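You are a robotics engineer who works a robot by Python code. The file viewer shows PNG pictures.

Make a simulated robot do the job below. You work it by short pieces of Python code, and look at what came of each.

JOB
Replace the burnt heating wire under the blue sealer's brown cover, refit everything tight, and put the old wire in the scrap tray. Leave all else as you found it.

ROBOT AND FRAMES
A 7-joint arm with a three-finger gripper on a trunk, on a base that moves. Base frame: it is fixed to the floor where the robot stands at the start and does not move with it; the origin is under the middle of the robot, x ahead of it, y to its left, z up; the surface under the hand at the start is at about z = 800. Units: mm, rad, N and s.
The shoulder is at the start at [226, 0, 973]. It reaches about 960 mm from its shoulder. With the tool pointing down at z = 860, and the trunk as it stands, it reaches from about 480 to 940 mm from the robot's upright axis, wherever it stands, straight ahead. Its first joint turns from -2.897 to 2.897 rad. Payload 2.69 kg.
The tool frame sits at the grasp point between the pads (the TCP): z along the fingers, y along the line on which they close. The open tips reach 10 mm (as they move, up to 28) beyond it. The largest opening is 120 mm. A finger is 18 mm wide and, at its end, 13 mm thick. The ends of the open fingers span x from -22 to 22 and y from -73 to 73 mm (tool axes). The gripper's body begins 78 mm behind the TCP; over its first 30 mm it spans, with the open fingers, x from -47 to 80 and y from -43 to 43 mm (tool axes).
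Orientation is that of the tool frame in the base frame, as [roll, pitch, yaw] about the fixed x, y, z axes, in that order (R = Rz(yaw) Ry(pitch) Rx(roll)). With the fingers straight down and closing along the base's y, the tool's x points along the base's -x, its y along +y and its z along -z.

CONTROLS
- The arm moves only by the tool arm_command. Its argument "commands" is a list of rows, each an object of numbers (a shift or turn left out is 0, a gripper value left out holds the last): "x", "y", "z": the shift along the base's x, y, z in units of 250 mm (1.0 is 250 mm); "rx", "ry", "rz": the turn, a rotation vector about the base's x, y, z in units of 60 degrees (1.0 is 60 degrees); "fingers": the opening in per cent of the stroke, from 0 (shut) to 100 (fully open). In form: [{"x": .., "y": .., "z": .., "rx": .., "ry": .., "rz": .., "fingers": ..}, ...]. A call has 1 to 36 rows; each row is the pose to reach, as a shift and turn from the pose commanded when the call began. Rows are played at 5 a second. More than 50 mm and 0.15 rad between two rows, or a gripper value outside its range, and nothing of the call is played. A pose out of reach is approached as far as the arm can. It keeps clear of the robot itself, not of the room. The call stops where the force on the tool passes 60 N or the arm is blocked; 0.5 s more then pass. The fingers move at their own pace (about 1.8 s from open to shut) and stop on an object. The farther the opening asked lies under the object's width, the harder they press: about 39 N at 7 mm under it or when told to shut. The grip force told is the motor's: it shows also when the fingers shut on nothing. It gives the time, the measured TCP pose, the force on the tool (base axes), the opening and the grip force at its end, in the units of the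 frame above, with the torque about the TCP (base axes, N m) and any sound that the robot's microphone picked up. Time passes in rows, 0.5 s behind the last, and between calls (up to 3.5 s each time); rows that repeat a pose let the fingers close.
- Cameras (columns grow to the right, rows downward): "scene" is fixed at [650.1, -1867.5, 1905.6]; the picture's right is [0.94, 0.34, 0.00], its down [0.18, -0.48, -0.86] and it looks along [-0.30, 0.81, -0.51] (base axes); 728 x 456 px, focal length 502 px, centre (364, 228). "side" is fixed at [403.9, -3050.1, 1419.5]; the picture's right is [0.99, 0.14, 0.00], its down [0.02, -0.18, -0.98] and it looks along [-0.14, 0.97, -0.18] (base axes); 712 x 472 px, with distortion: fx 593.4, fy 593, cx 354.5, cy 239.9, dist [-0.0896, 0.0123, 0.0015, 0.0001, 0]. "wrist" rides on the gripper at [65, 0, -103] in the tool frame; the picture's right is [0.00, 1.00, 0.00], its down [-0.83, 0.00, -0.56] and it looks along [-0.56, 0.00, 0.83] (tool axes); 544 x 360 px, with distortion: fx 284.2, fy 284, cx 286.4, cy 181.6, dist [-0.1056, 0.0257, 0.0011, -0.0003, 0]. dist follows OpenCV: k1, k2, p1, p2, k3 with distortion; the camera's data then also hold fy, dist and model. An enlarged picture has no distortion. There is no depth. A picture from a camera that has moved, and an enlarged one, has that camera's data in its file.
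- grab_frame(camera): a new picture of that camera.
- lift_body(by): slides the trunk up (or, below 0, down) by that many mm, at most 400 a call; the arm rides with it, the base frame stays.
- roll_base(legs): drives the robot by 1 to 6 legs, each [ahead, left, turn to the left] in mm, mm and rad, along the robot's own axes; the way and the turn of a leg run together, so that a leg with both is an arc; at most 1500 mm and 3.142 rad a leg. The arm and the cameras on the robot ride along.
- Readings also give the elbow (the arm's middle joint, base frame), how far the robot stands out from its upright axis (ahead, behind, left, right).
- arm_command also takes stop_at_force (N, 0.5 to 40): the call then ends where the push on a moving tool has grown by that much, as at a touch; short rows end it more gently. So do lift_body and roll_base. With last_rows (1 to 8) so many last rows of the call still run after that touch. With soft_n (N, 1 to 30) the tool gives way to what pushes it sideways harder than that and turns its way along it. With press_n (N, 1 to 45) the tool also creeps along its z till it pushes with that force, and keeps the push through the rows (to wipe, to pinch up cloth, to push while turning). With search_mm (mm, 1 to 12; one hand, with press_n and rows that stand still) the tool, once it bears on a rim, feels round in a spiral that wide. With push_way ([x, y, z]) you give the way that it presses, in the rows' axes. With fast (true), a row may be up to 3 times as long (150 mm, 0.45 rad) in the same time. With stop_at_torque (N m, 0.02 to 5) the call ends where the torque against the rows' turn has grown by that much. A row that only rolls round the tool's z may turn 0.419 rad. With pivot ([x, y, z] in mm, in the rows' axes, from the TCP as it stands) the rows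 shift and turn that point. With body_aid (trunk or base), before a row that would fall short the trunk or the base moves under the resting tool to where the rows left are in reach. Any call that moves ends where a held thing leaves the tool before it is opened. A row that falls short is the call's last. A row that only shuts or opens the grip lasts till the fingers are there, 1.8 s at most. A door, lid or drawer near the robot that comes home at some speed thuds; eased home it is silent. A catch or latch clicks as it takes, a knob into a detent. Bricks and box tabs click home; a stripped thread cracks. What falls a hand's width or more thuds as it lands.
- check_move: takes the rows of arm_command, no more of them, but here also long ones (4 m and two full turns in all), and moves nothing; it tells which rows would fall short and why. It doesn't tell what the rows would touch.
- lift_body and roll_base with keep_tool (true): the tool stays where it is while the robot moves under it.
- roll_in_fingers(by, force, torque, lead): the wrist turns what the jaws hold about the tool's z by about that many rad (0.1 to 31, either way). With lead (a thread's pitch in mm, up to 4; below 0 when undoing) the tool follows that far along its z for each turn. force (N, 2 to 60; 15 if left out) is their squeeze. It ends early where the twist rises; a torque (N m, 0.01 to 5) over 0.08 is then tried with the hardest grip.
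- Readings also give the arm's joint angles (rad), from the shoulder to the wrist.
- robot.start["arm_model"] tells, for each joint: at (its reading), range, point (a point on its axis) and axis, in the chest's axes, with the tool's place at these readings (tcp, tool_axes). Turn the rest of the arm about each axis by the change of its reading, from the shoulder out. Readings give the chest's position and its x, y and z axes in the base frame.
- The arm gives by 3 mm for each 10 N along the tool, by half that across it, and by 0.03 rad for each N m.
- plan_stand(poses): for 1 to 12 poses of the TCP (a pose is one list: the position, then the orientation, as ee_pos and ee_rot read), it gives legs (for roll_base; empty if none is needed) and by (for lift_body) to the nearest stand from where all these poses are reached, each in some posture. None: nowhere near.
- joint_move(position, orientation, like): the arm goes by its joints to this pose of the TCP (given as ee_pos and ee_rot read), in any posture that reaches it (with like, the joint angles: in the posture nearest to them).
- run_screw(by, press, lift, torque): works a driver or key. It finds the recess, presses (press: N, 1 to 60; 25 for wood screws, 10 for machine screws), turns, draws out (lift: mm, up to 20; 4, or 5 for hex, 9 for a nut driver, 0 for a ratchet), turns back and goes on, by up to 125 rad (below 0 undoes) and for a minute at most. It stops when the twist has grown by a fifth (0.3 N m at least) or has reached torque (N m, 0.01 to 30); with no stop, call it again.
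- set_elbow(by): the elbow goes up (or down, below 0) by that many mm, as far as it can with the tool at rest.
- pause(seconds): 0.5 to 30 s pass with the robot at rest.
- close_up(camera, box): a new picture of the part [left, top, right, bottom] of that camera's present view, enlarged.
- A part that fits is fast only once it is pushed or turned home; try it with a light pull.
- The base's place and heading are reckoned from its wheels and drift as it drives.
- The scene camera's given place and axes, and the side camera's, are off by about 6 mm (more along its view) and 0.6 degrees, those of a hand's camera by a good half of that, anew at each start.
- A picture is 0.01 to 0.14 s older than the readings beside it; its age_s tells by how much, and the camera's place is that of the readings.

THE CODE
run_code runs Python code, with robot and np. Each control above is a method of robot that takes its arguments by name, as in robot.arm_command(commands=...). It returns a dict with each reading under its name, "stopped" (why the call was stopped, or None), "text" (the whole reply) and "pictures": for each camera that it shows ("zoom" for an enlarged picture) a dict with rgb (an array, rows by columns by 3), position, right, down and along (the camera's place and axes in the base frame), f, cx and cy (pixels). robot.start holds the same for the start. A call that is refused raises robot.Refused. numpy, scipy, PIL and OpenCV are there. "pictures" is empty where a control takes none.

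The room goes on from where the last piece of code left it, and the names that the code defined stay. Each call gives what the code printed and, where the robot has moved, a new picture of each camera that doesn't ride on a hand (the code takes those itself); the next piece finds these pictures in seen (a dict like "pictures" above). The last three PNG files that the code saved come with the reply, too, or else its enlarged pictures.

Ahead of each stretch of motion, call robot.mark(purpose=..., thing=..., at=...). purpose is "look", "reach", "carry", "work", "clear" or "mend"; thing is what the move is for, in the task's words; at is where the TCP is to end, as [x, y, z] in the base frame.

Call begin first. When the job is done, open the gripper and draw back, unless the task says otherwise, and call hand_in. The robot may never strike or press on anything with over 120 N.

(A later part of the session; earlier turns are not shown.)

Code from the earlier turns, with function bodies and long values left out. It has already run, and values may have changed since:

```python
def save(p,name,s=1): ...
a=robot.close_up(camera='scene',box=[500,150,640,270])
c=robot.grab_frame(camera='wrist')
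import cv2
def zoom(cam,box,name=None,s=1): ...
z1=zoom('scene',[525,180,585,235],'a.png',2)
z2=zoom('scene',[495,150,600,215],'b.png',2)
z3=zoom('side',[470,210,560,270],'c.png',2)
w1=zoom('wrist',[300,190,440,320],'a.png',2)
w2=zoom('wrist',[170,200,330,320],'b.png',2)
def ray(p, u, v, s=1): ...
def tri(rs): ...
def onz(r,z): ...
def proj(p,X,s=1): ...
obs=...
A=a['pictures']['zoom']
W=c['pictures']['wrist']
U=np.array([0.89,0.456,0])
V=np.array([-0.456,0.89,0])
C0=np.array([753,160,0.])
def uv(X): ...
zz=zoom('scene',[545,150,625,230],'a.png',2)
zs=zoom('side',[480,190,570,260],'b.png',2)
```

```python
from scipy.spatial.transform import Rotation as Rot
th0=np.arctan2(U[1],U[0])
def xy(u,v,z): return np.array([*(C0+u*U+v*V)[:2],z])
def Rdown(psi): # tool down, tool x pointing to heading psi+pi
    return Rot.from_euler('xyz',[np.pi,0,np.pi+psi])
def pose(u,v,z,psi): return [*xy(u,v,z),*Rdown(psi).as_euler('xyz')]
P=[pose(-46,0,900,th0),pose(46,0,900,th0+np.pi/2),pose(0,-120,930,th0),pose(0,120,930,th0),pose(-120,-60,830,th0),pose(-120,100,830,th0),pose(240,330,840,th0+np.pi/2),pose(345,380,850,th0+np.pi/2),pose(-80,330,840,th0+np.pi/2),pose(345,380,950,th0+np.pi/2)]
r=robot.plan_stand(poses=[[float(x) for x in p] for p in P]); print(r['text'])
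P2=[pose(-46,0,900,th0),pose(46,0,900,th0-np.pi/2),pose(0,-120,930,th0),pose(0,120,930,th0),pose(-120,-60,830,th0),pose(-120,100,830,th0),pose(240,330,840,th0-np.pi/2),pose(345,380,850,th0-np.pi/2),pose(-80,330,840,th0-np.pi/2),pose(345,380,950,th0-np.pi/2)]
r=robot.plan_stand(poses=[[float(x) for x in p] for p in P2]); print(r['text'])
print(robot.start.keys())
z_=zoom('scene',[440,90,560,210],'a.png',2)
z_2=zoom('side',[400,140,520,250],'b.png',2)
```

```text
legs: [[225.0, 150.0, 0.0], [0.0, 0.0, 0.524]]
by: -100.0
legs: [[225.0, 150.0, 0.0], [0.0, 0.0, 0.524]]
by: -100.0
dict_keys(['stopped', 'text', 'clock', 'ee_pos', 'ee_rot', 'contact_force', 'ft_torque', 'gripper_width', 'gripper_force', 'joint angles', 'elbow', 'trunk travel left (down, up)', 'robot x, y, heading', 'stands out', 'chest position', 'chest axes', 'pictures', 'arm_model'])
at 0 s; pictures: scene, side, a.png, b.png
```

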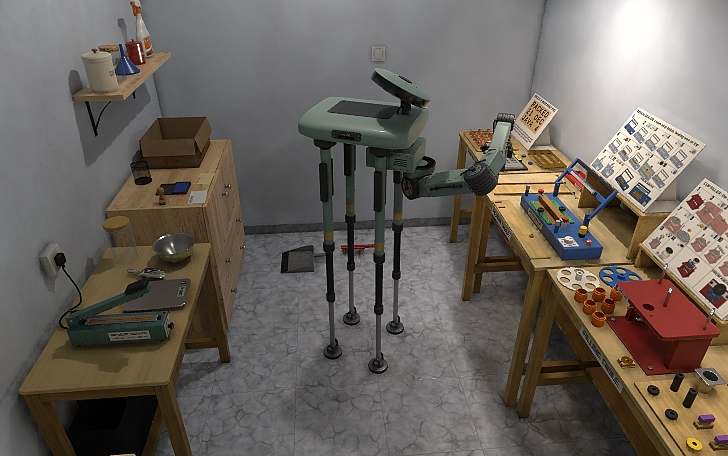

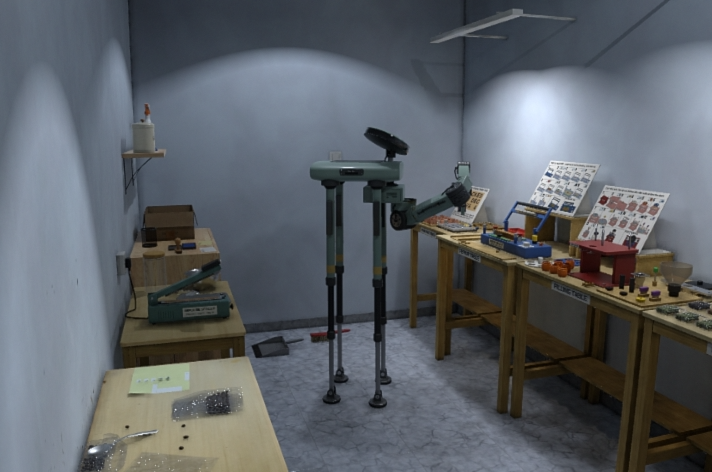

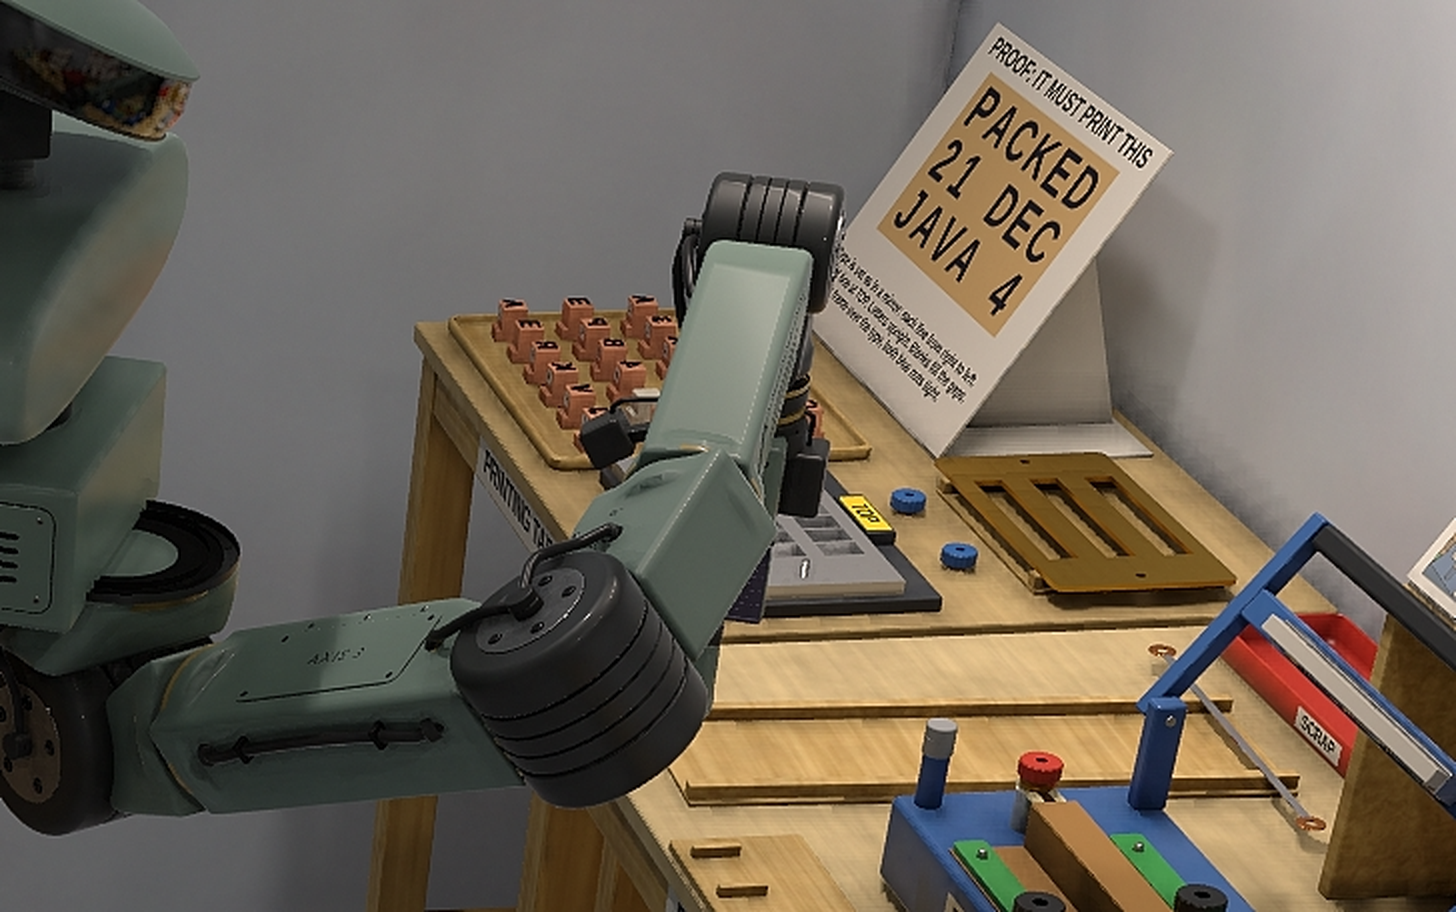

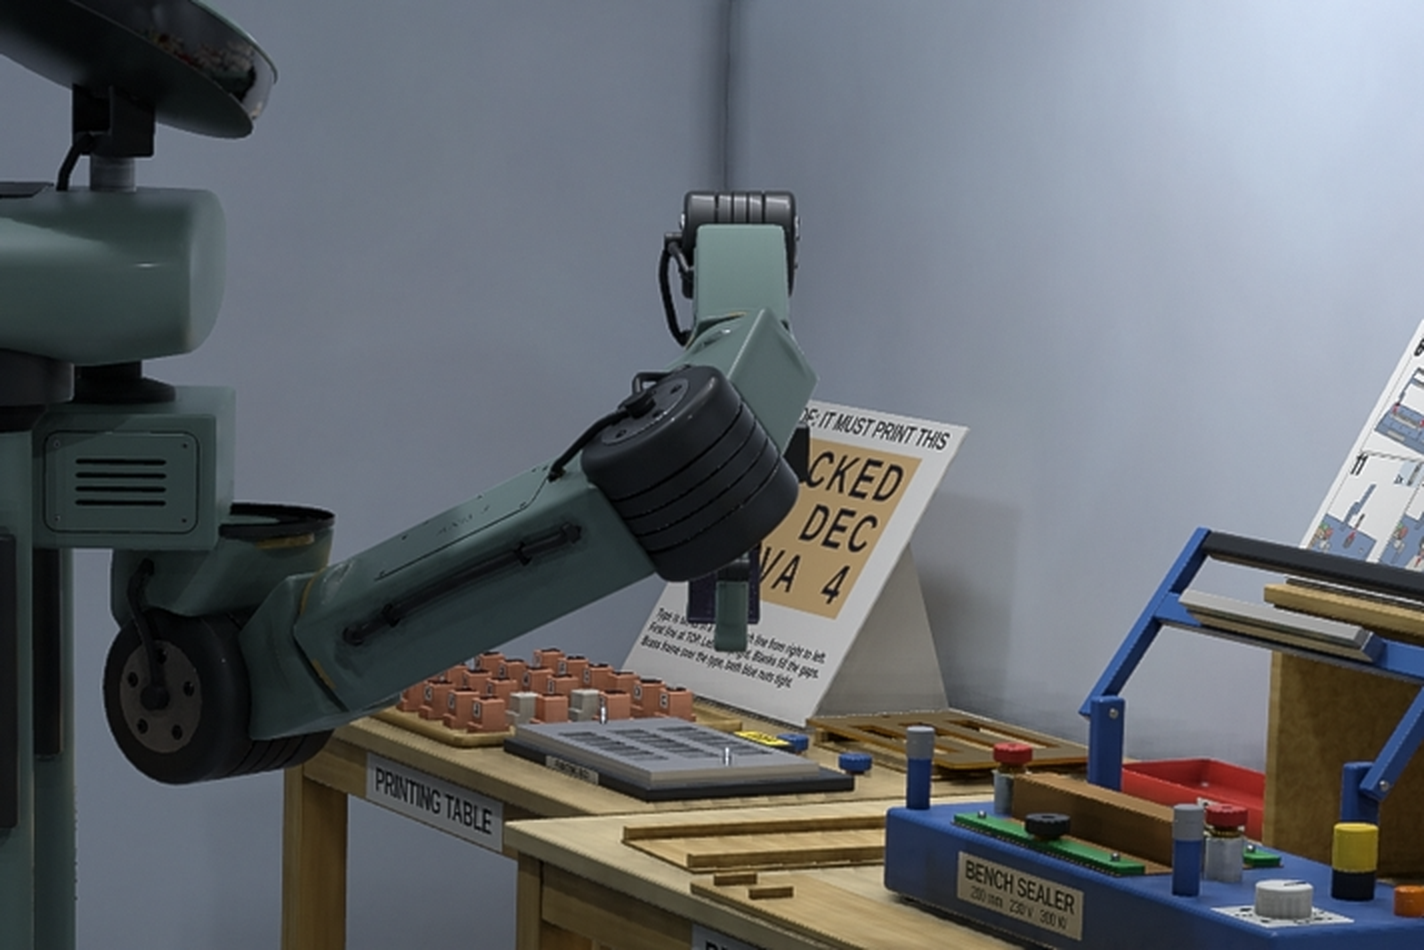

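```python
robot.mark(purpose='reach',thing='blue sealer',at=[float(x) for x in xy(-12,328,998)])
r=robot.roll_base(legs=[[201,17,0.467]]); print(r['text'])
g=robot.grab_frame(camera='wrist')['pictures']['wrist']; save(g,'a.png',2)
```

```text
clock: 2.0
ee_pos: [592.7, 444.9, 997.4]
ee_rot: [3.141, 0.0, -2.671]
contact_force: [-0.7, -0.5, -0.5]
ft_torque: [-0.02, 0.01, -0.02]
gripper_width: 120.0
gripper_force: 0.2
joint angles: [0.696, 1.957, -1.031, 2.058, -0.96, 1.817, -1.593]
elbow: [714.6, 121.2, 1126.4]
trunk travel left (down, up): [-550.0, 63.0]
robot x, y, heading: [194.1, 62.6, 0.47]
stands out: [591.0, 306.0, 306.0, 306.0]
chest position: [302.4, 121.1, 973.1]
chest axes: [[0.8917, 0.4526, -0.0002], [-0.4526, 0.8917, -0.0001], [0.0001, 0.0002, 1.0]]
at 2 s; pictures: scene, side, a.png
```

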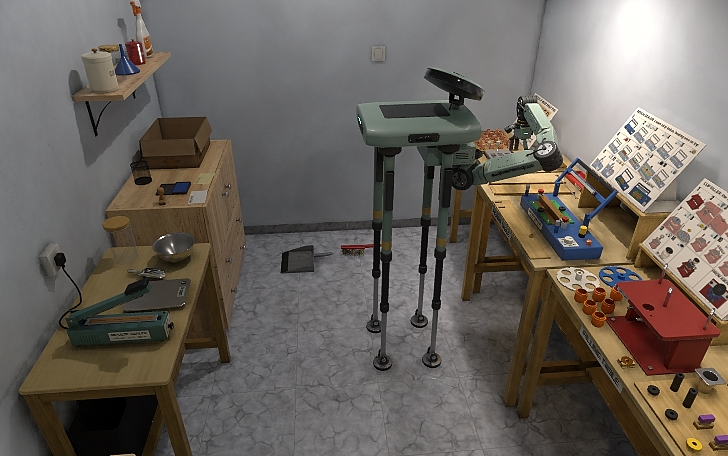

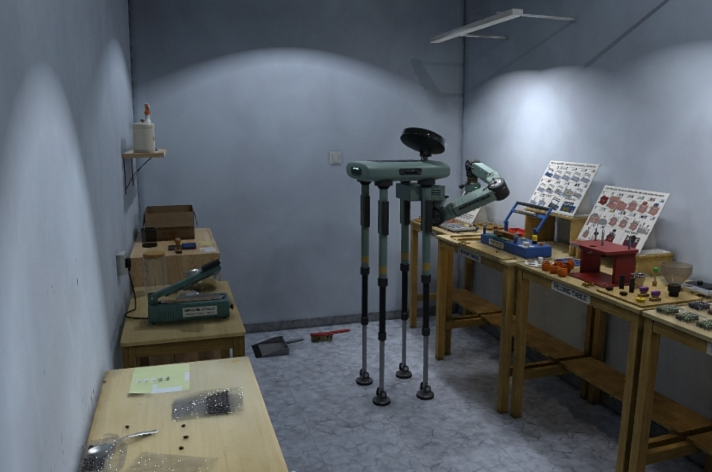

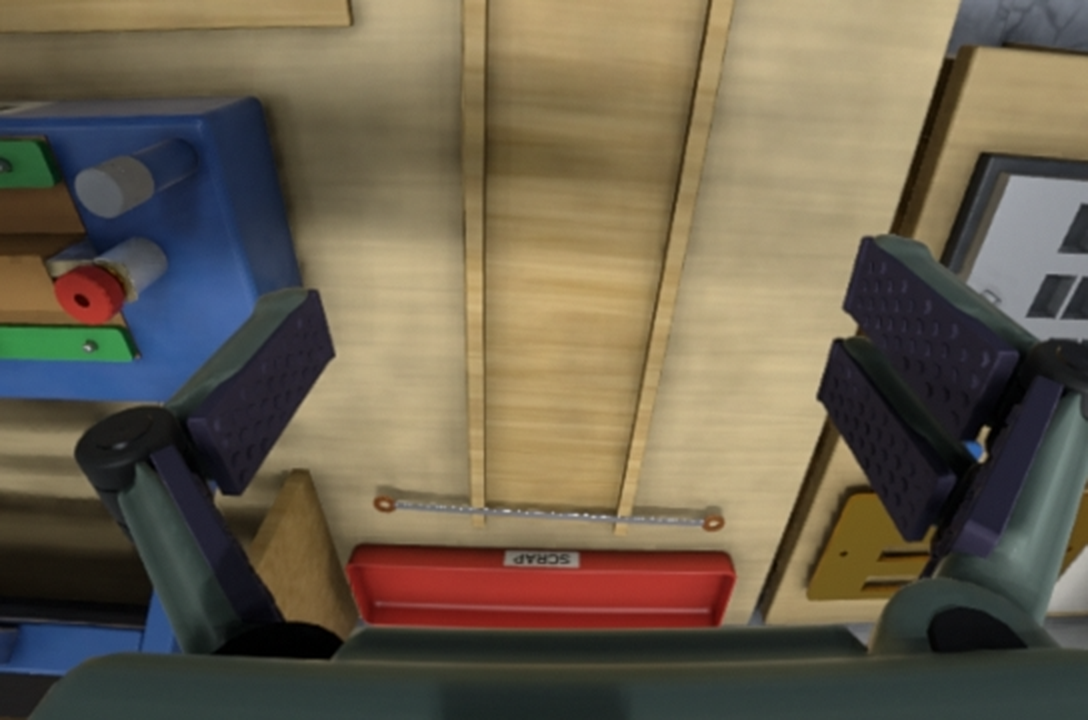

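```python
views={}
def wz(name,box,fn=None,s=2):
    p=zoom('wrist',box,fn,s); views[name]=p; return p
views['B']=g
wz('B1',[170,215,380,330],'a.png'); wz('B2',[0,50,150,200],'b.png'); wz('B3',[175,225,265,285],'c.png')
wz('B4',[300,230,390,290])
```

```text
at 2 s; pictures: a.png, b.png, c.png
```

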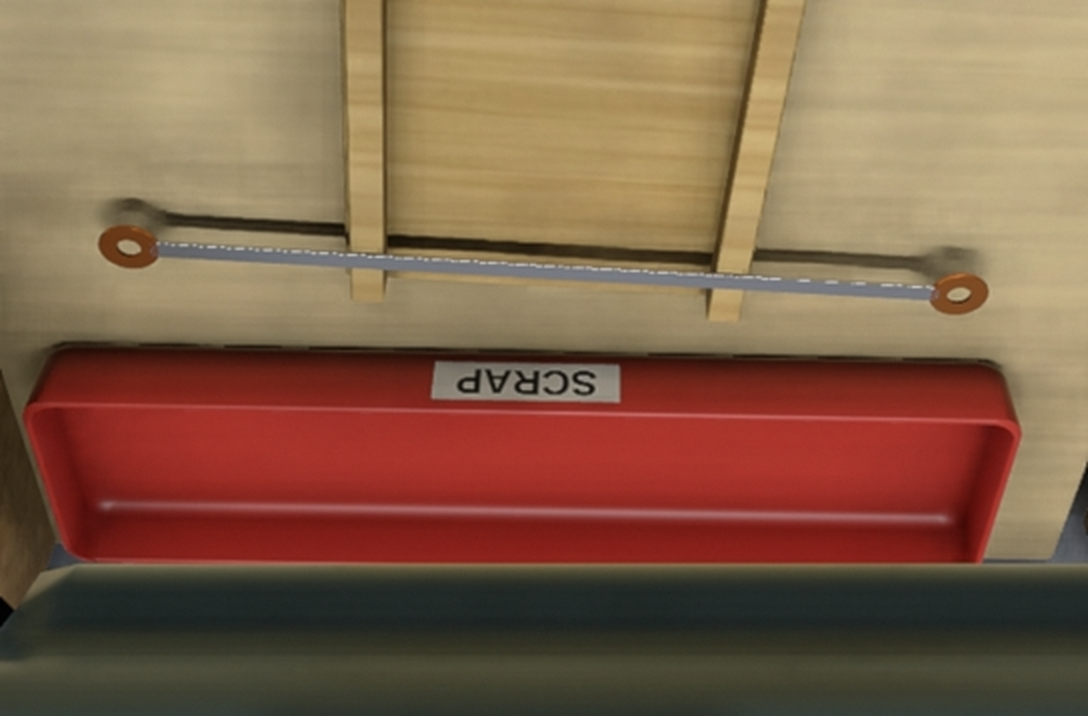

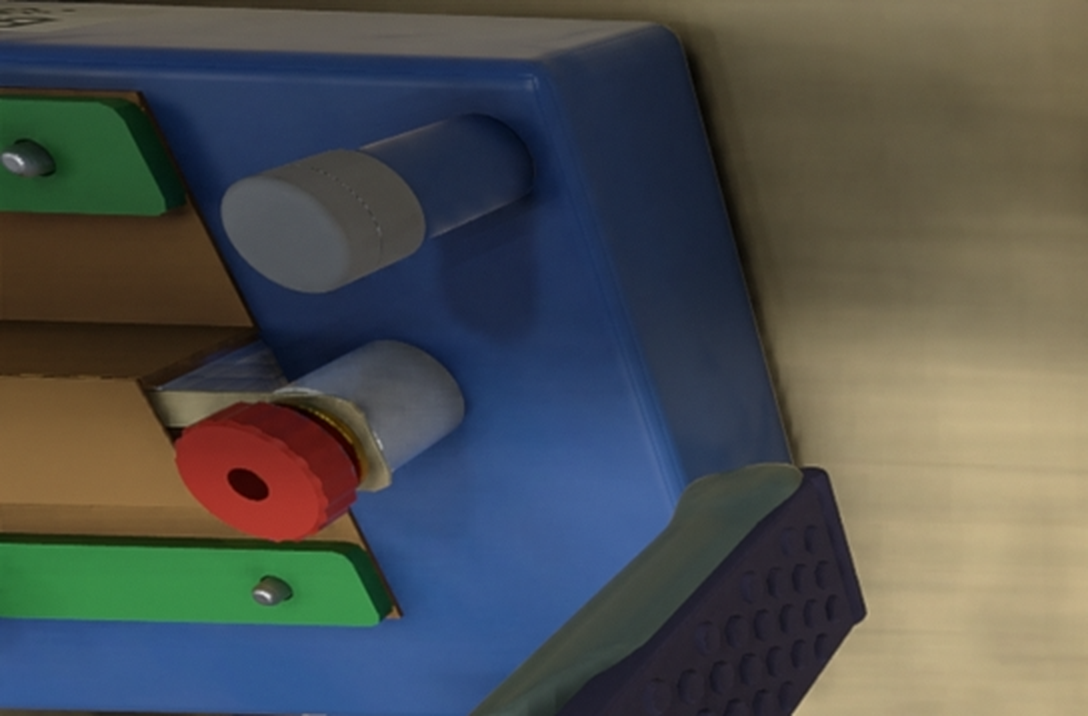

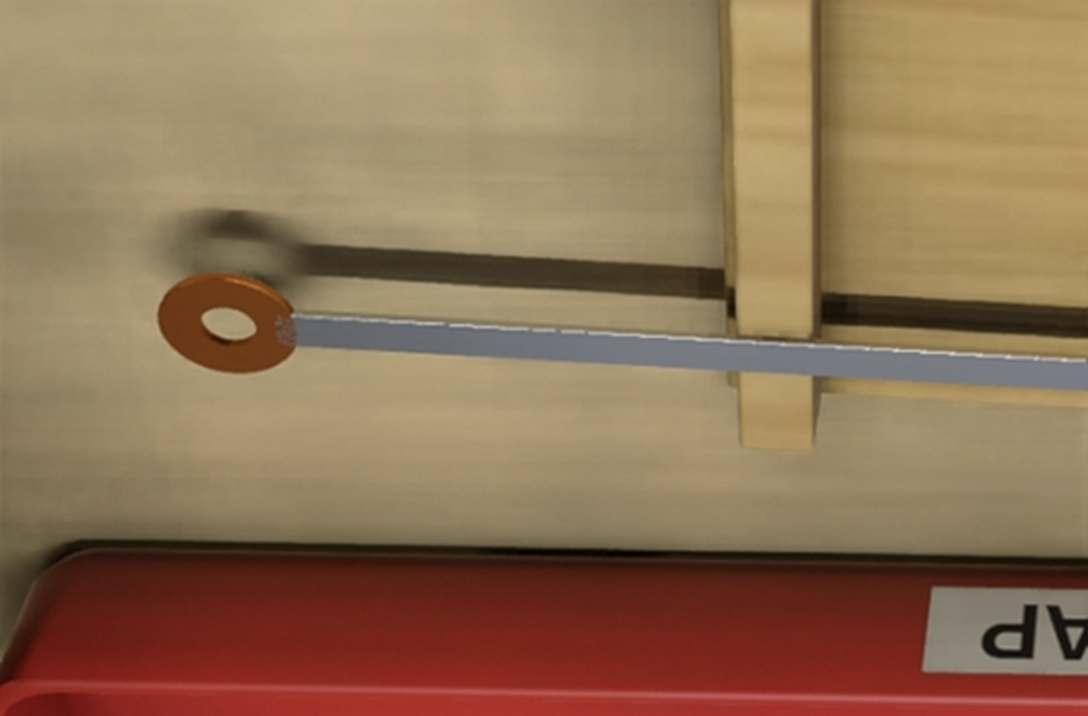

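```python
from scipy.optimize import least_squares
# rough joint adjustment: wrist mount (6), scene (6), side (6) with priors
Rc_t=np.array([[0,1,0],[-0.8312,0,-0.556],[-0.556,0,0.8312]]).T  # cam axes in tool
def adj(p,dp):  # dp: rot(3, camera axes), trans(3, camera axes)
    R=np.array([p['right'],p['down'],p['along']],float).T
    u_,s_,vt=np.linalg.svd(R);R=u_@vt
    R2=R@Rot.from_rotvec(dp[:3]).as_matrix()
    q={k:v for k,v in p.items() if k!='rgb'};q['right'],q['down'],q['along']=R2.T;q['position']=np.array(p['position'])+R@dp[3:]
    return q
B1,B2,B3=views['B1'],views['B2'],views['B3']
O=[] # (name,cam,pic,u,v)
def add(n,cam,p,u,v,s=2): O.append((n,cam,p,u,v,s))
for k,o in obs.items():
    for p,u,v in o: add(k,'scene' if p is z1 else 'side' if p is z3 else 'wrist0',p,u,v)
add('redL','wrist',B2,248,484);add('pinFL','wrist',B2,13,160);add('pinBL','wrist',B2,261,595);add('bumpL','wrist',B2,284,233)
add('eyeN','wrist',B3,229,323);add('eyeF','wrist',B1,960,293);add('eyeF','scene',z2,861,359)
add('hingeL','scene',zz,423,398);add('hingeL','side',zs,460,443);add('hingeR','scene',zz,794,786);add('hingeR','side',zs,884,557)
add('levTR','scene',zz,1085,470);add('levTR','side',zs,1066,249);add('levTL','scene',zz,650,90);add('levTL','side',zs,600,154)
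add('barR','scene',zz,820,474);add('barR','side',zs,846,308);add('barL','scene',zz,577,238);add('barL','side',zs,577,249)
add('ridgeFL','scene',z1,478,259);add('ridgeFL','wrist',B2,139,379);add('ridgeFL','wrist0',w1,499,381);add('ridgeFL','side',z3,402,313)
add('ridgeBL','scene',z1,576,255);add('ridgeBL','wrist0',w1,531,451)
add('ridgeFR','scene',z1,793,631);add('ridgeFR','wrist0',w2,355,609)
def solve(O,verbose=True):
    names=sorted({o[0] for o in O})
    X0=np.array([tri([ray(o[2],o[3],o[4],o[5]) for o in O if o[0]==n])[0] for n in names])
    def cams(x): return {'wrist':x[0:6],'wrist0':x[0:6],'scene':x[6:12],'side':x[12:18]}
    def res(x):
        cs=cams(x);X=x[21:].reshape(-1,3);r=[]
        for n,cam,p,u,v,s in O:
            q=adj(p,cs[cam]);P=X[names.index(n)].copy()
            if cam=='wrist0':
                c_=np.array([0,0,0.]);P=Rot.from_rotvec([0,0,x[20]]).apply(P-C0)+C0+[x[18],x[19],0]
            r+=list((proj(q,P,s)-[u,v])/(2.0 if cam in('wrist','wrist0') else 2.0))
        r+=list(x[0:3]/0.005)+list(x[3:6]/2.5)
        for k in (6,12): r+=list(x[k:k+3]/0.01)+list(x[k+3:k+6]/8)
        r+=[x[18]/3,x[19]/3,x[20]/0.005]
        return np.array(r)
    s=least_squares(res,np.r_[np.zeros(21),X0.ravel()],x_scale='jac')
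    X=dict(zip(names,s.x[21:].reshape(-1,3)))
    if verbose:
        print('rms',np.sqrt(np.mean(s.fun**2)));print(np.round(s.x[:21],4).tolist())
        for n in names: print(n,X[n],uv(X[n]))
    return X,cams(s.x),s
X,CS,s_=solve(O)
```

```text
rms 0.3812769625926913
[0.0005, -0.0011, 0.0015, -1.3148, -1.594, -0.4244, -0.0098, 0.0029, 0.002, 8.2123, -4.6629, 0.834, -0.0047, -0.0041, 0.0001, -1.0791, -1.4256, -2.9218, 4.6572, -1.7781, -0.0051]
barL [ 824.33  291.52 1000.94] [ 123.46   84.53 1000.94]
barR [ 904.69  111.5  1002.22] [ 112.88 -112.34 1002.22]
blkB [812.67 180.98 875.67] [ 62.68  -8.54 875.67]
blkF [727.67 140.54 876.08] [-31.42  -5.77 876.08]
bumpL [658.86 285.17 907.18] [-26.7  154.32 907.18]
bumpR [794.65  -3.24 908.29] [ -37.37 -164.28  908.29]
eyeF [789.58 665.81 807.12] [263.21 433.48 807.12]
eyeN [883.45 432.94 808.63] [240.56 183.43 808.63]
hingeL [784.51 318.05 915.07] [100.11 126.3  915.07]
hingeR [913.62  44.78 915.4 ] [  90.41 -175.79  915.4 ]
levTL [ 843.31  374.05 1030.77] [ 177.99  149.32 1030.77]
levTR [ 980.93   84.5  1030.08] [ 168.44 -171.13 1030.08]
pinBL [778.64 253.21 864.95] [ 65.32  71.27 864.95]
pinBR [846.61 108.35 865.45] [ 59.76 -88.66 865.45]
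pinFL [694.03 212.9  865.02] [-28.36  73.97 865.02]
pinFR [761.68  68.26 865.66] [-34.11 -85.61 865.66]
redL [717.32 274.38 899.23] [ 20.4  118.06 899.23]
redR [823.72  49.31 899.63] [  12.47 -130.76  899.63]
ridgeBL [740.14 257.14 884.43] [ 32.85  92.32 884.43]
ridgeFL [716.13 246.16 884.47] [  6.48  93.5  884.47]
ridgeFR [799.95  65.34 885.52] [  -1.38 -105.66  885.52]
at 2 s; pictures: none, as the robot has not moved
```

```python
T=np.array(r['ee_pos'])
def fixzoom(cam,Xc,half,fn,s=2):
    P=seen[cam]; q=adj(P,CS[cam]); c_=proj(q,Xc)
    asp=P['rgb'].shape[0]/P['rgb'].shape[1]
    return zoom(cam,[c_[0]-half,c_[1]-half*asp,c_[0]+half,c_[1]+half*asp],fn,s)
f1=fixzoom('scene',T+[0,0,90],60,'a.png'); f2=fixzoom('side',T+[0,0,90],60,'b.png')
```

```text
at 2 s; pictures: a.png, b.png
```

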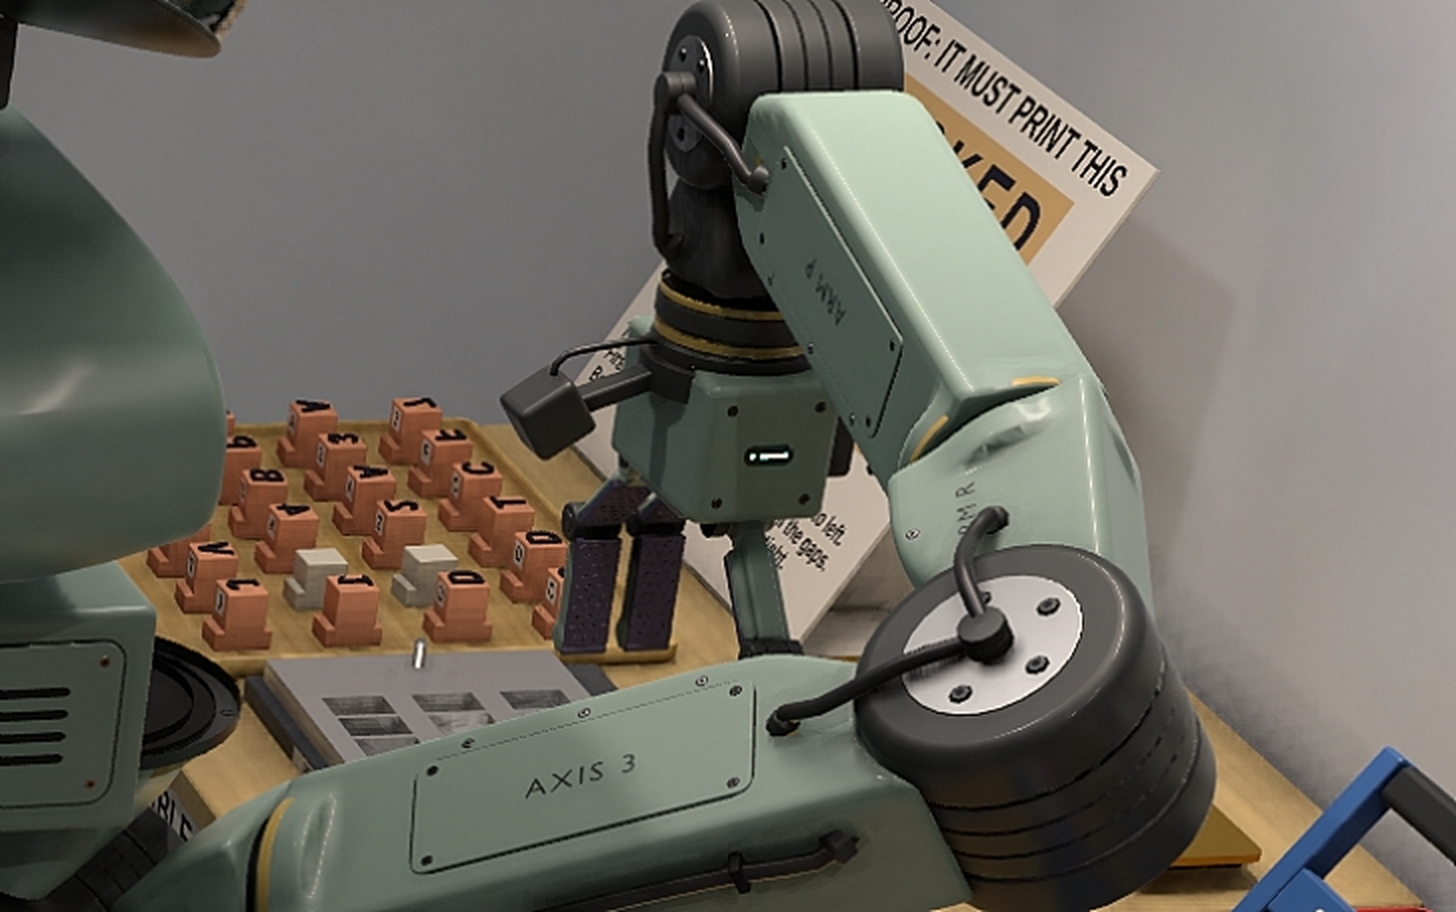

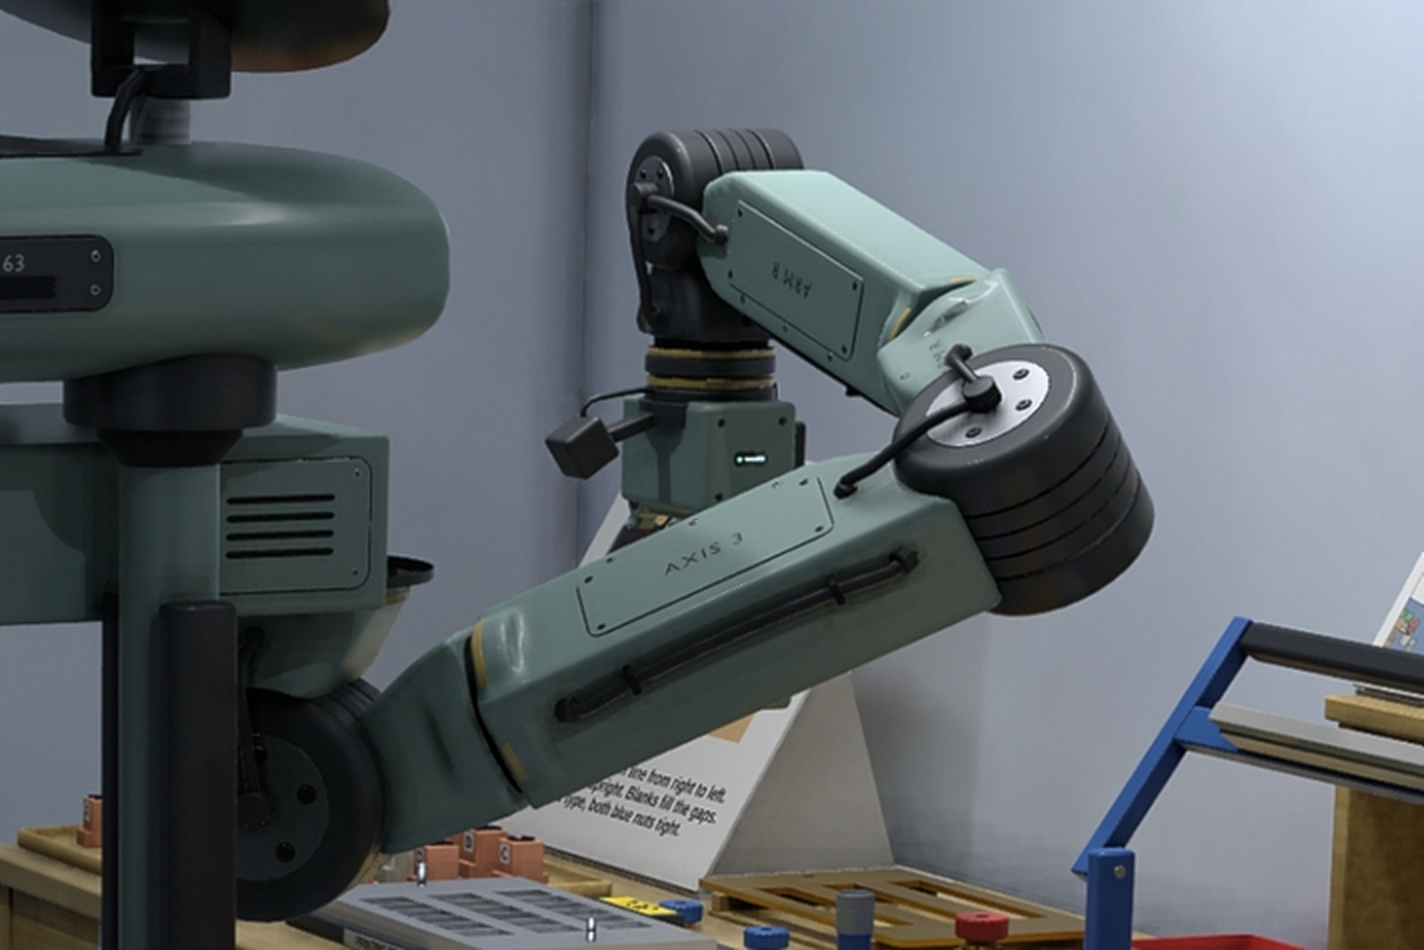

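```python
th0=np.radians(25.07)
U=np.array([np.cos(th0),np.sin(th0),0]);V=np.array([-np.sin(th0),np.cos(th0),0]);C0=np.array([770.3,161.0,0.])
ST={'r':r,'psi':0.47-th0,'tilt':0.0,'f':100.0}
LOG=[]
def Rt(psi,tilt=0.0):  # psi relative to sealer; tilt>0 leans the hand toward its camera side
    return Rdown(th0+psi)*Rot.from_rotvec([0,-tilt,0])
def cur():
    r=ST['r']; return np.array(r['ee_pos'],float),Rot.from_euler('xyz',r['ee_rot'])
def show(r,tag=''):
    p=np.array(r['ee_pos']);R=Rot.from_euler('xyz',r['ee_rot']);F=np.array(r['contact_force']);Tq=np.array(r['ft_torque'])
    y=R.apply([0,1,0]);ps=np.arctan2(y[1],y[0])-np.pi/2-th0;ps+=2*np.pi*round((ST['psi']-ps)/(2*np.pi));zt=R.apply([0,0,1])
    print(tag,'t',r['clock'],'uvz',uv(p),'psi %.2f'%np.degrees(ps),'zaxis(u,v) %.3f %.3f'%(zt@U,zt@V),'Fuvz',np.array([F@U,F@V,F[2]]),'Tuvz',np.array([Tq@U,Tq@V,Tq[2]]),'w',r['gripper_width'],'gf',r['gripper_force'],'stop:',r['stopped'])
    ex=[l for l in r['text'].split('\n') if not l.split(':')[0] in('clock','ee_pos','ee_rot','contact_force','ft_torque','gripper_width','gripper_force','joint angles','elbow','trunk travel left (down, up)','robot x, y, heading','stands out','chest position','chest axes')]
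    if ex: print('   ',' | '.join(ex))
    return ps
def upd(r,tag=''):
    ST['r']=r;LOG.append((tag,{k:v for k,v in r.items() if k!='pictures'}));ps=show(r,tag);ST['psi']=ps;return r
def rows_from(poses):
    p0,R0=cur();out=[]
    for p,R,f in poses:
        d=(np.array(p)-p0)/250;rv=(R*R0.inv()).as_rotvec()/(np.pi/3)
        row=dict(x=d[0],y=d[1],z=d[2],rx=rv[0],ry=rv[1],rz=rv[2])
        if f is not None: row['fingers']=float(np.clip(f,0,100))
        out.append({k:float(v) for k,v in row.items()})
    return out
def plan(wps,step=32,rstep=0.135,smooth=2,ease=True):
    # wps: (u,v,z,psi_deg,tilt_deg,width_mm or None)
    p0,R0=cur();s0=np.r_[uv(p0),ST['psi'],ST['tilt']]
    W=[s0]+[np.array([w[0],w[1],w[2],np.radians(w[3]),np.radians(w[4])]) for w in wps]
    Fs=[ST['f']];
    for w in wps: Fs.append(Fs[-1] if w[5] is None else w[5]/1.2)
    L=[0]
    for a_,b_ in zip(W,W[1:]): L.append(L[-1]+max(np.linalg.norm((b_-a_)[:3])/step,np.linalg.norm((b_-a_)[3:])/rstep,1e-3))
    n=max(1,int(np.ceil(L[-1]+(1.5 if ease else 0))))
    if ease and n>=4:
        w_=np.ones(n);w_[0]=0.5;w_[-1]=0.35;w_[-2]=0.7
        while L[-1]/w_.sum()>1.02: w_=np.r_[w_[:1],1,w_[1:]]
        t=np.cumsum(w_)/w_.sum()*L[-1]
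    else: t=np.arange(1,n+1)/n*L[-1]
    W=np.array(W);S=np.array([np.interp(t,L,W[:,i]) for i in range(5)]).T;ff=np.interp(t,L,Fs)
    return [(xy(*s[:3]),Rt(s[3],s[4]),f) for s,f in zip(S,ff)],W[-1],Fs[-1]
def go(wps,tag='',check=False,hold=0,step=32,rstep=0.135,ease=True,**kw):
    poses,end,f=plan(wps,step,rstep,ease=ease);poses+= [poses[-1]]*hold
    if check:
        print(len(poses),robot.check_move(commands=rows_from(poses[:36]))['text']);return
    assert len(poses)<=36,len(poses)
    r=robot.arm_command(commands=rows_from(poses),**kw)
    ST['psi']=end[3];ST['tilt']=end[4];ST['f']=f
    return upd(r,tag)
def mark(purpose,thing,u,v,z): robot.mark(purpose=purpose,thing=thing,at=[float(round(x,1)) for x in xy(u,v,z)])
def wf(name,fn=None):
    p=robot.grab_frame(camera='wrist')['pictures']['wrist'];views[name]=p;p['tcp']=cur()
    if fn: save(p,fn,2)
    return p
for n in X: print(n,uv(X[n]))
show(r)
go([(-35,200,995,-90,0,100)],check=True)
```

```text
barL [ 104.24   95.33 1000.94]
barR [ 100.75 -101.78 1002.22]
blkB [ 46.85   0.15 875.67]
blkF [-47.29  -0.47 876.08]
bumpL [-48.32 159.69 907.18]
bumpR [ -47.54 -159.09  908.29]
eyeF [231.37 449.08 807.12]
eyeN [217.72 198.38 808.63]
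hingeL [ 79.42 136.23 915.07]
hingeR [  80.57 -166.    915.4 ]
levTL [ 156.41  162.04 1030.77]
levTR [ 158.38 -158.54 1030.08]
pinBL [ 46.62  79.99 864.95]
pinBR [ 46.81 -80.03 865.45]
pinFL [-47.09  79.33 865.02]
pinFR [-47.11 -80.35 865.66]
redL [  0.06 125.14 899.23]
redR [   1.06 -123.81  899.63]
ridgeBL [ 13.42  99.87 884.43]
ridgeFL [-12.98 100.09 884.47]
ridgeFR [-13.68 -99.21 885.52]
 t 2.0 uvz [-40.57 332.41 997.4 ] psi 1.89 zaxis(u,v) -0.000 0.001 Fuvz [-0.85 -0.16 -0.5 ] Tuvz [-0.01  0.02 -0.02] w 120.0 gf 0.2 stop: None
14 every row is in reach
at 2 s; pictures: scene, side
```

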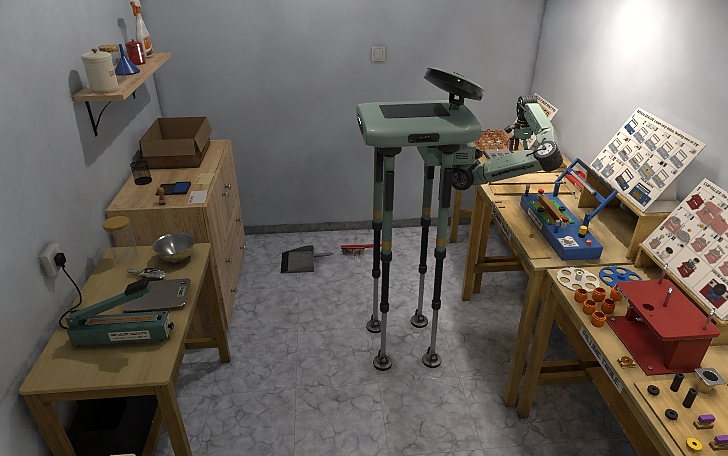

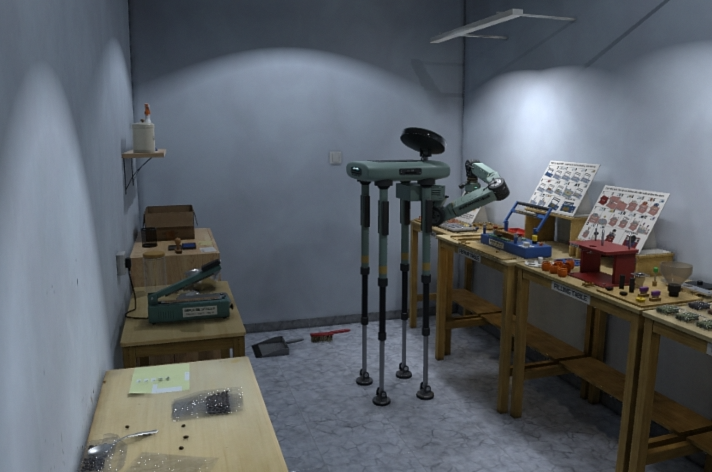

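```python
wz('Bf1',[130,125,220,185]);wz('Bf2',[380,105,530,215])
mark('reach','front black nut',-47,0,897)
go([(-43,160,990,-105,0,120)],'S1')
wf('C','a.png')
```

```text
S1 t 5.7 uvz [-42.05 159.33 992.1 ] psi -105.09 zaxis(u,v) 0.003 0.001 Fuvz [0.17 0.36 0.  ] Tuvz [-0.01 -0.03 -0.03] w 120.0 gf 0.1 stop: None
    joints allow a turn about the tool's z of: [0.0, -2.967]
at 6 s; pictures: scene, side, a.png
```

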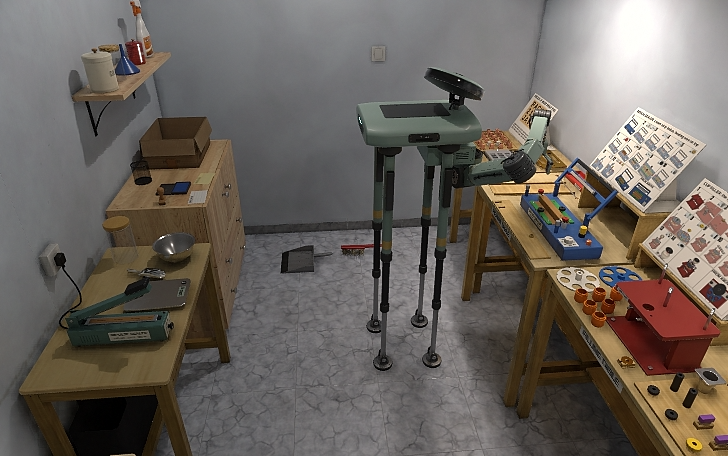

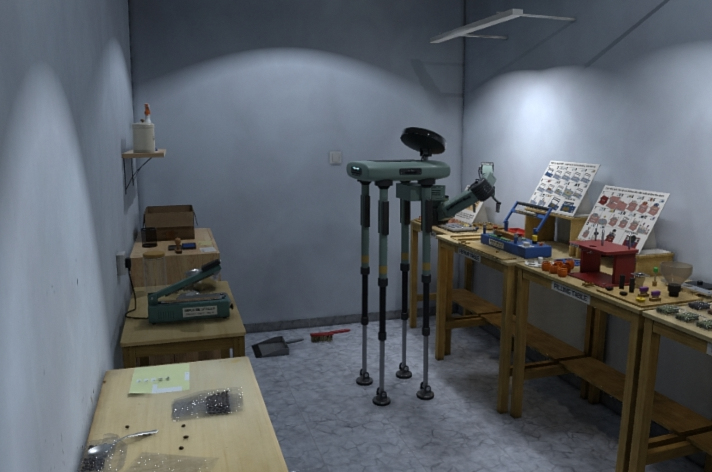

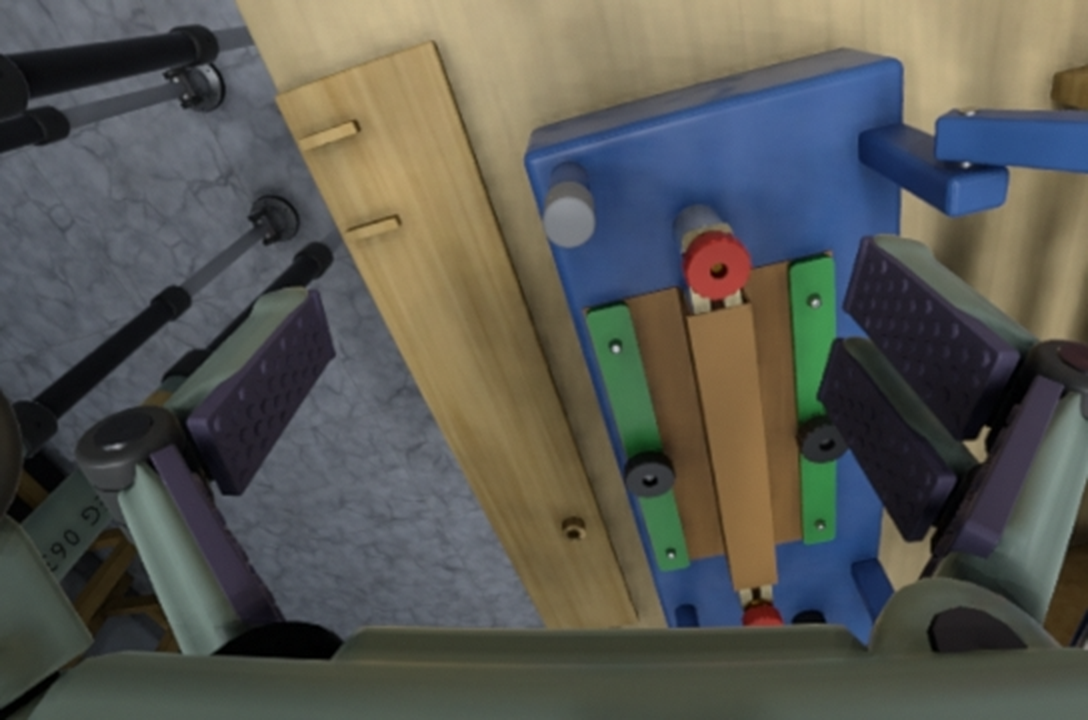

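```python
print(ST['r']['text'])
wz('C1',[285,100,430,195],'a.png');wz('C2',[275,205,440,315],'b.png');wz('C3',[125,10,310,130],'c.png')
wz('C4',[400,25,544,120]);
go([(-46,70,980,-190,0,90)],check=True)
go([(-46,70,980,-190,0,90),(-47,0,960,-270,0,60)],check=True)
```

```text
clock: 5.7
ee_pos: [664.7, 287.5, 992.1]
ee_rot: [3.139, -0.002, 1.745]
contact_force: [0.0, 0.4, 0.0]
ft_torque: [0.0, -0.03, -0.03]
gripper_width: 120.0
gripper_force: 0.1
joint angles: [1.346, 1.993, -0.97, 2.196, -0.873, 1.749, -0.227]
elbow: [618.3, -61.7, 1137.4]
joints allow a turn about the tool's z of: [0.0, -2.967]
trunk travel left (down, up): [-550.0, 63.0]
robot x, y, heading: [194.6, 62.8, 0.47]
stands out: [608.0, 306.0, 306.0, 377.0]
chest position: [303.5, 121.1, 974.4]
chest axes: [[0.8915, 0.453, 0.0001], [-0.453, 0.8915, 0.0], [-0.0001, 0.0, 1.0]]
13 every row is in reach
23 every row is in reach
at 6 s; pictures: scene, side, a.png, b.png, c.png
```

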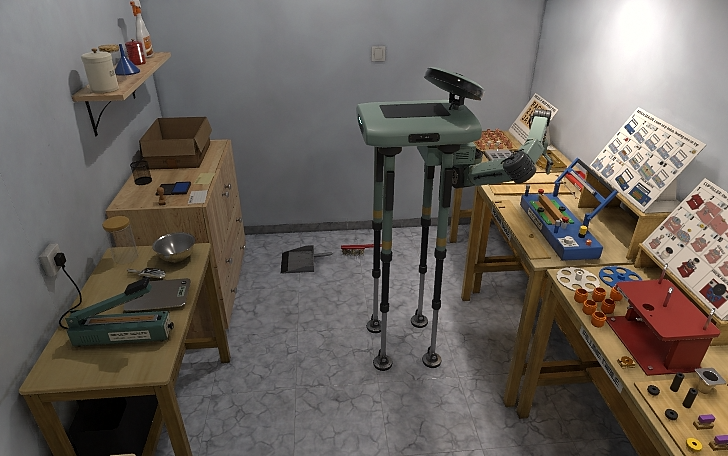

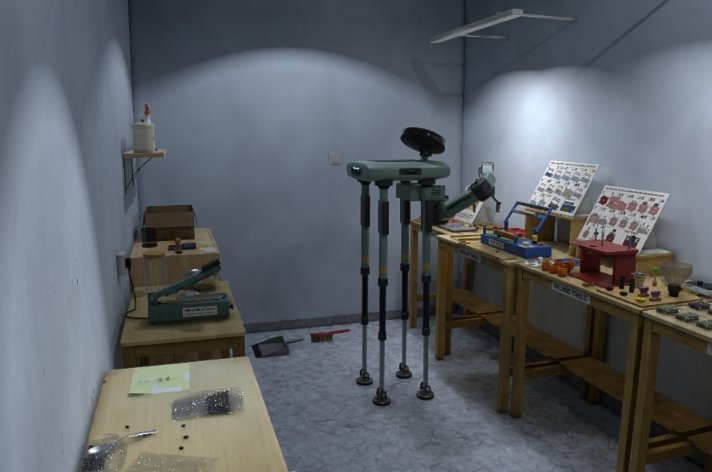

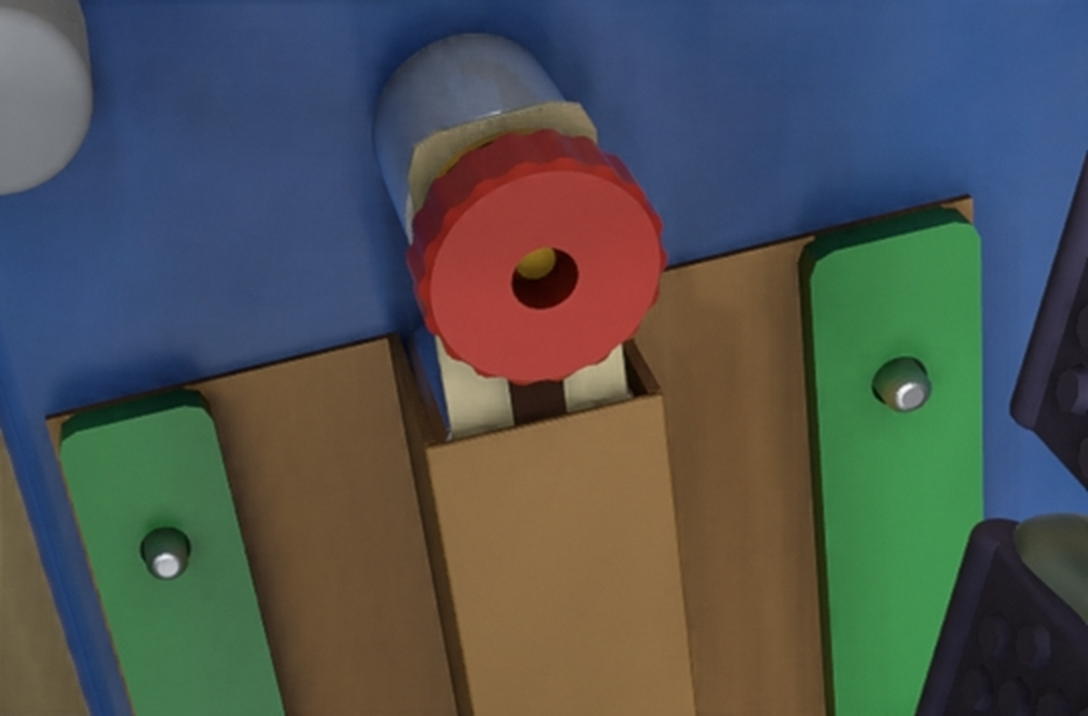

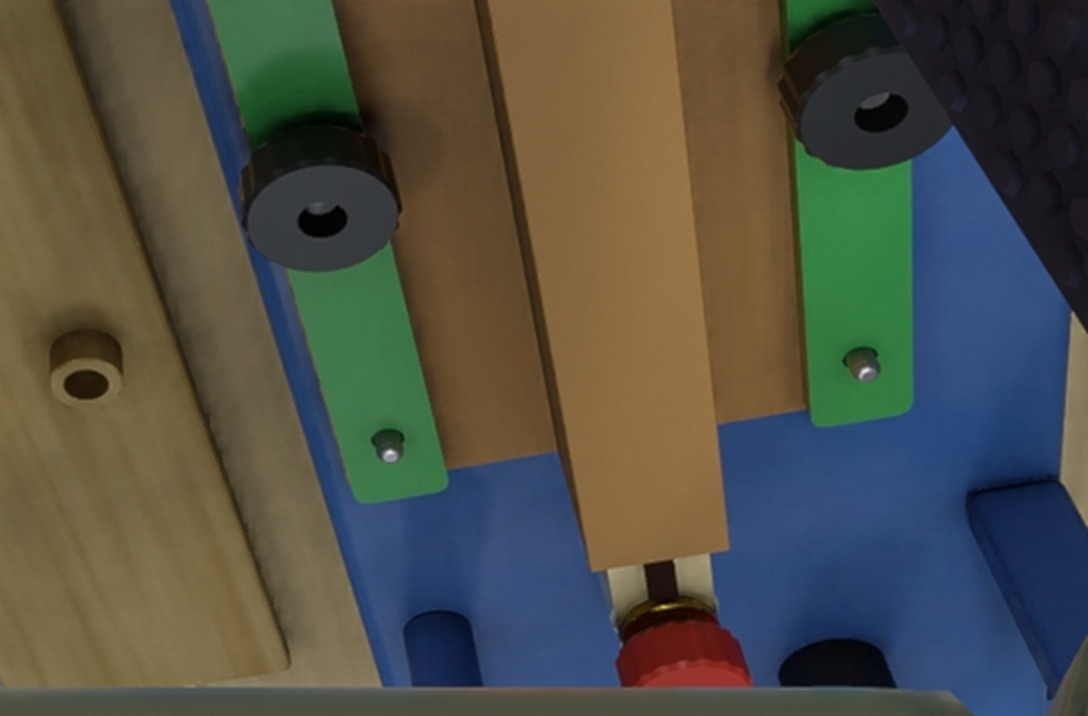

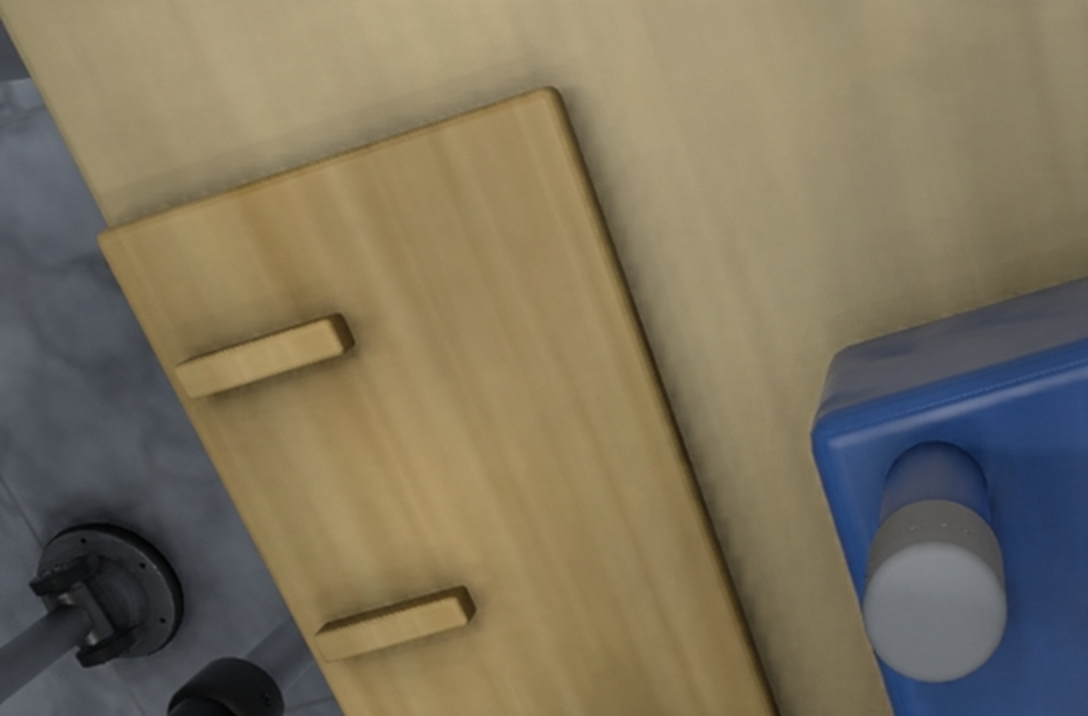

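```python
go([(-46,60,965,-190,0,80)],'S2')
print(ST['r']['joint angles'],ST['r']['elbow'])
wf('D','a.png')
T=cur()[0]
```

```text
S2 t 8.5 uvz [-44.92  59.98 964.4 ] psi -190.00 zaxis(u,v) -0.003 0.004 Fuvz [-0.07  0.8  -0.3 ] Tuvz [ 0.    0.01 -0.01] w 80.9 gf 0.2 stop: None
    joints allow a turn about the tool's z of: [0.0, -4.014]
[1.627, 1.946, -1.04, 2.206, -0.944, 1.731, 0.942] [552.7, -123.0, 1120.1]
at 9 s; pictures: scene, side, a.png
```

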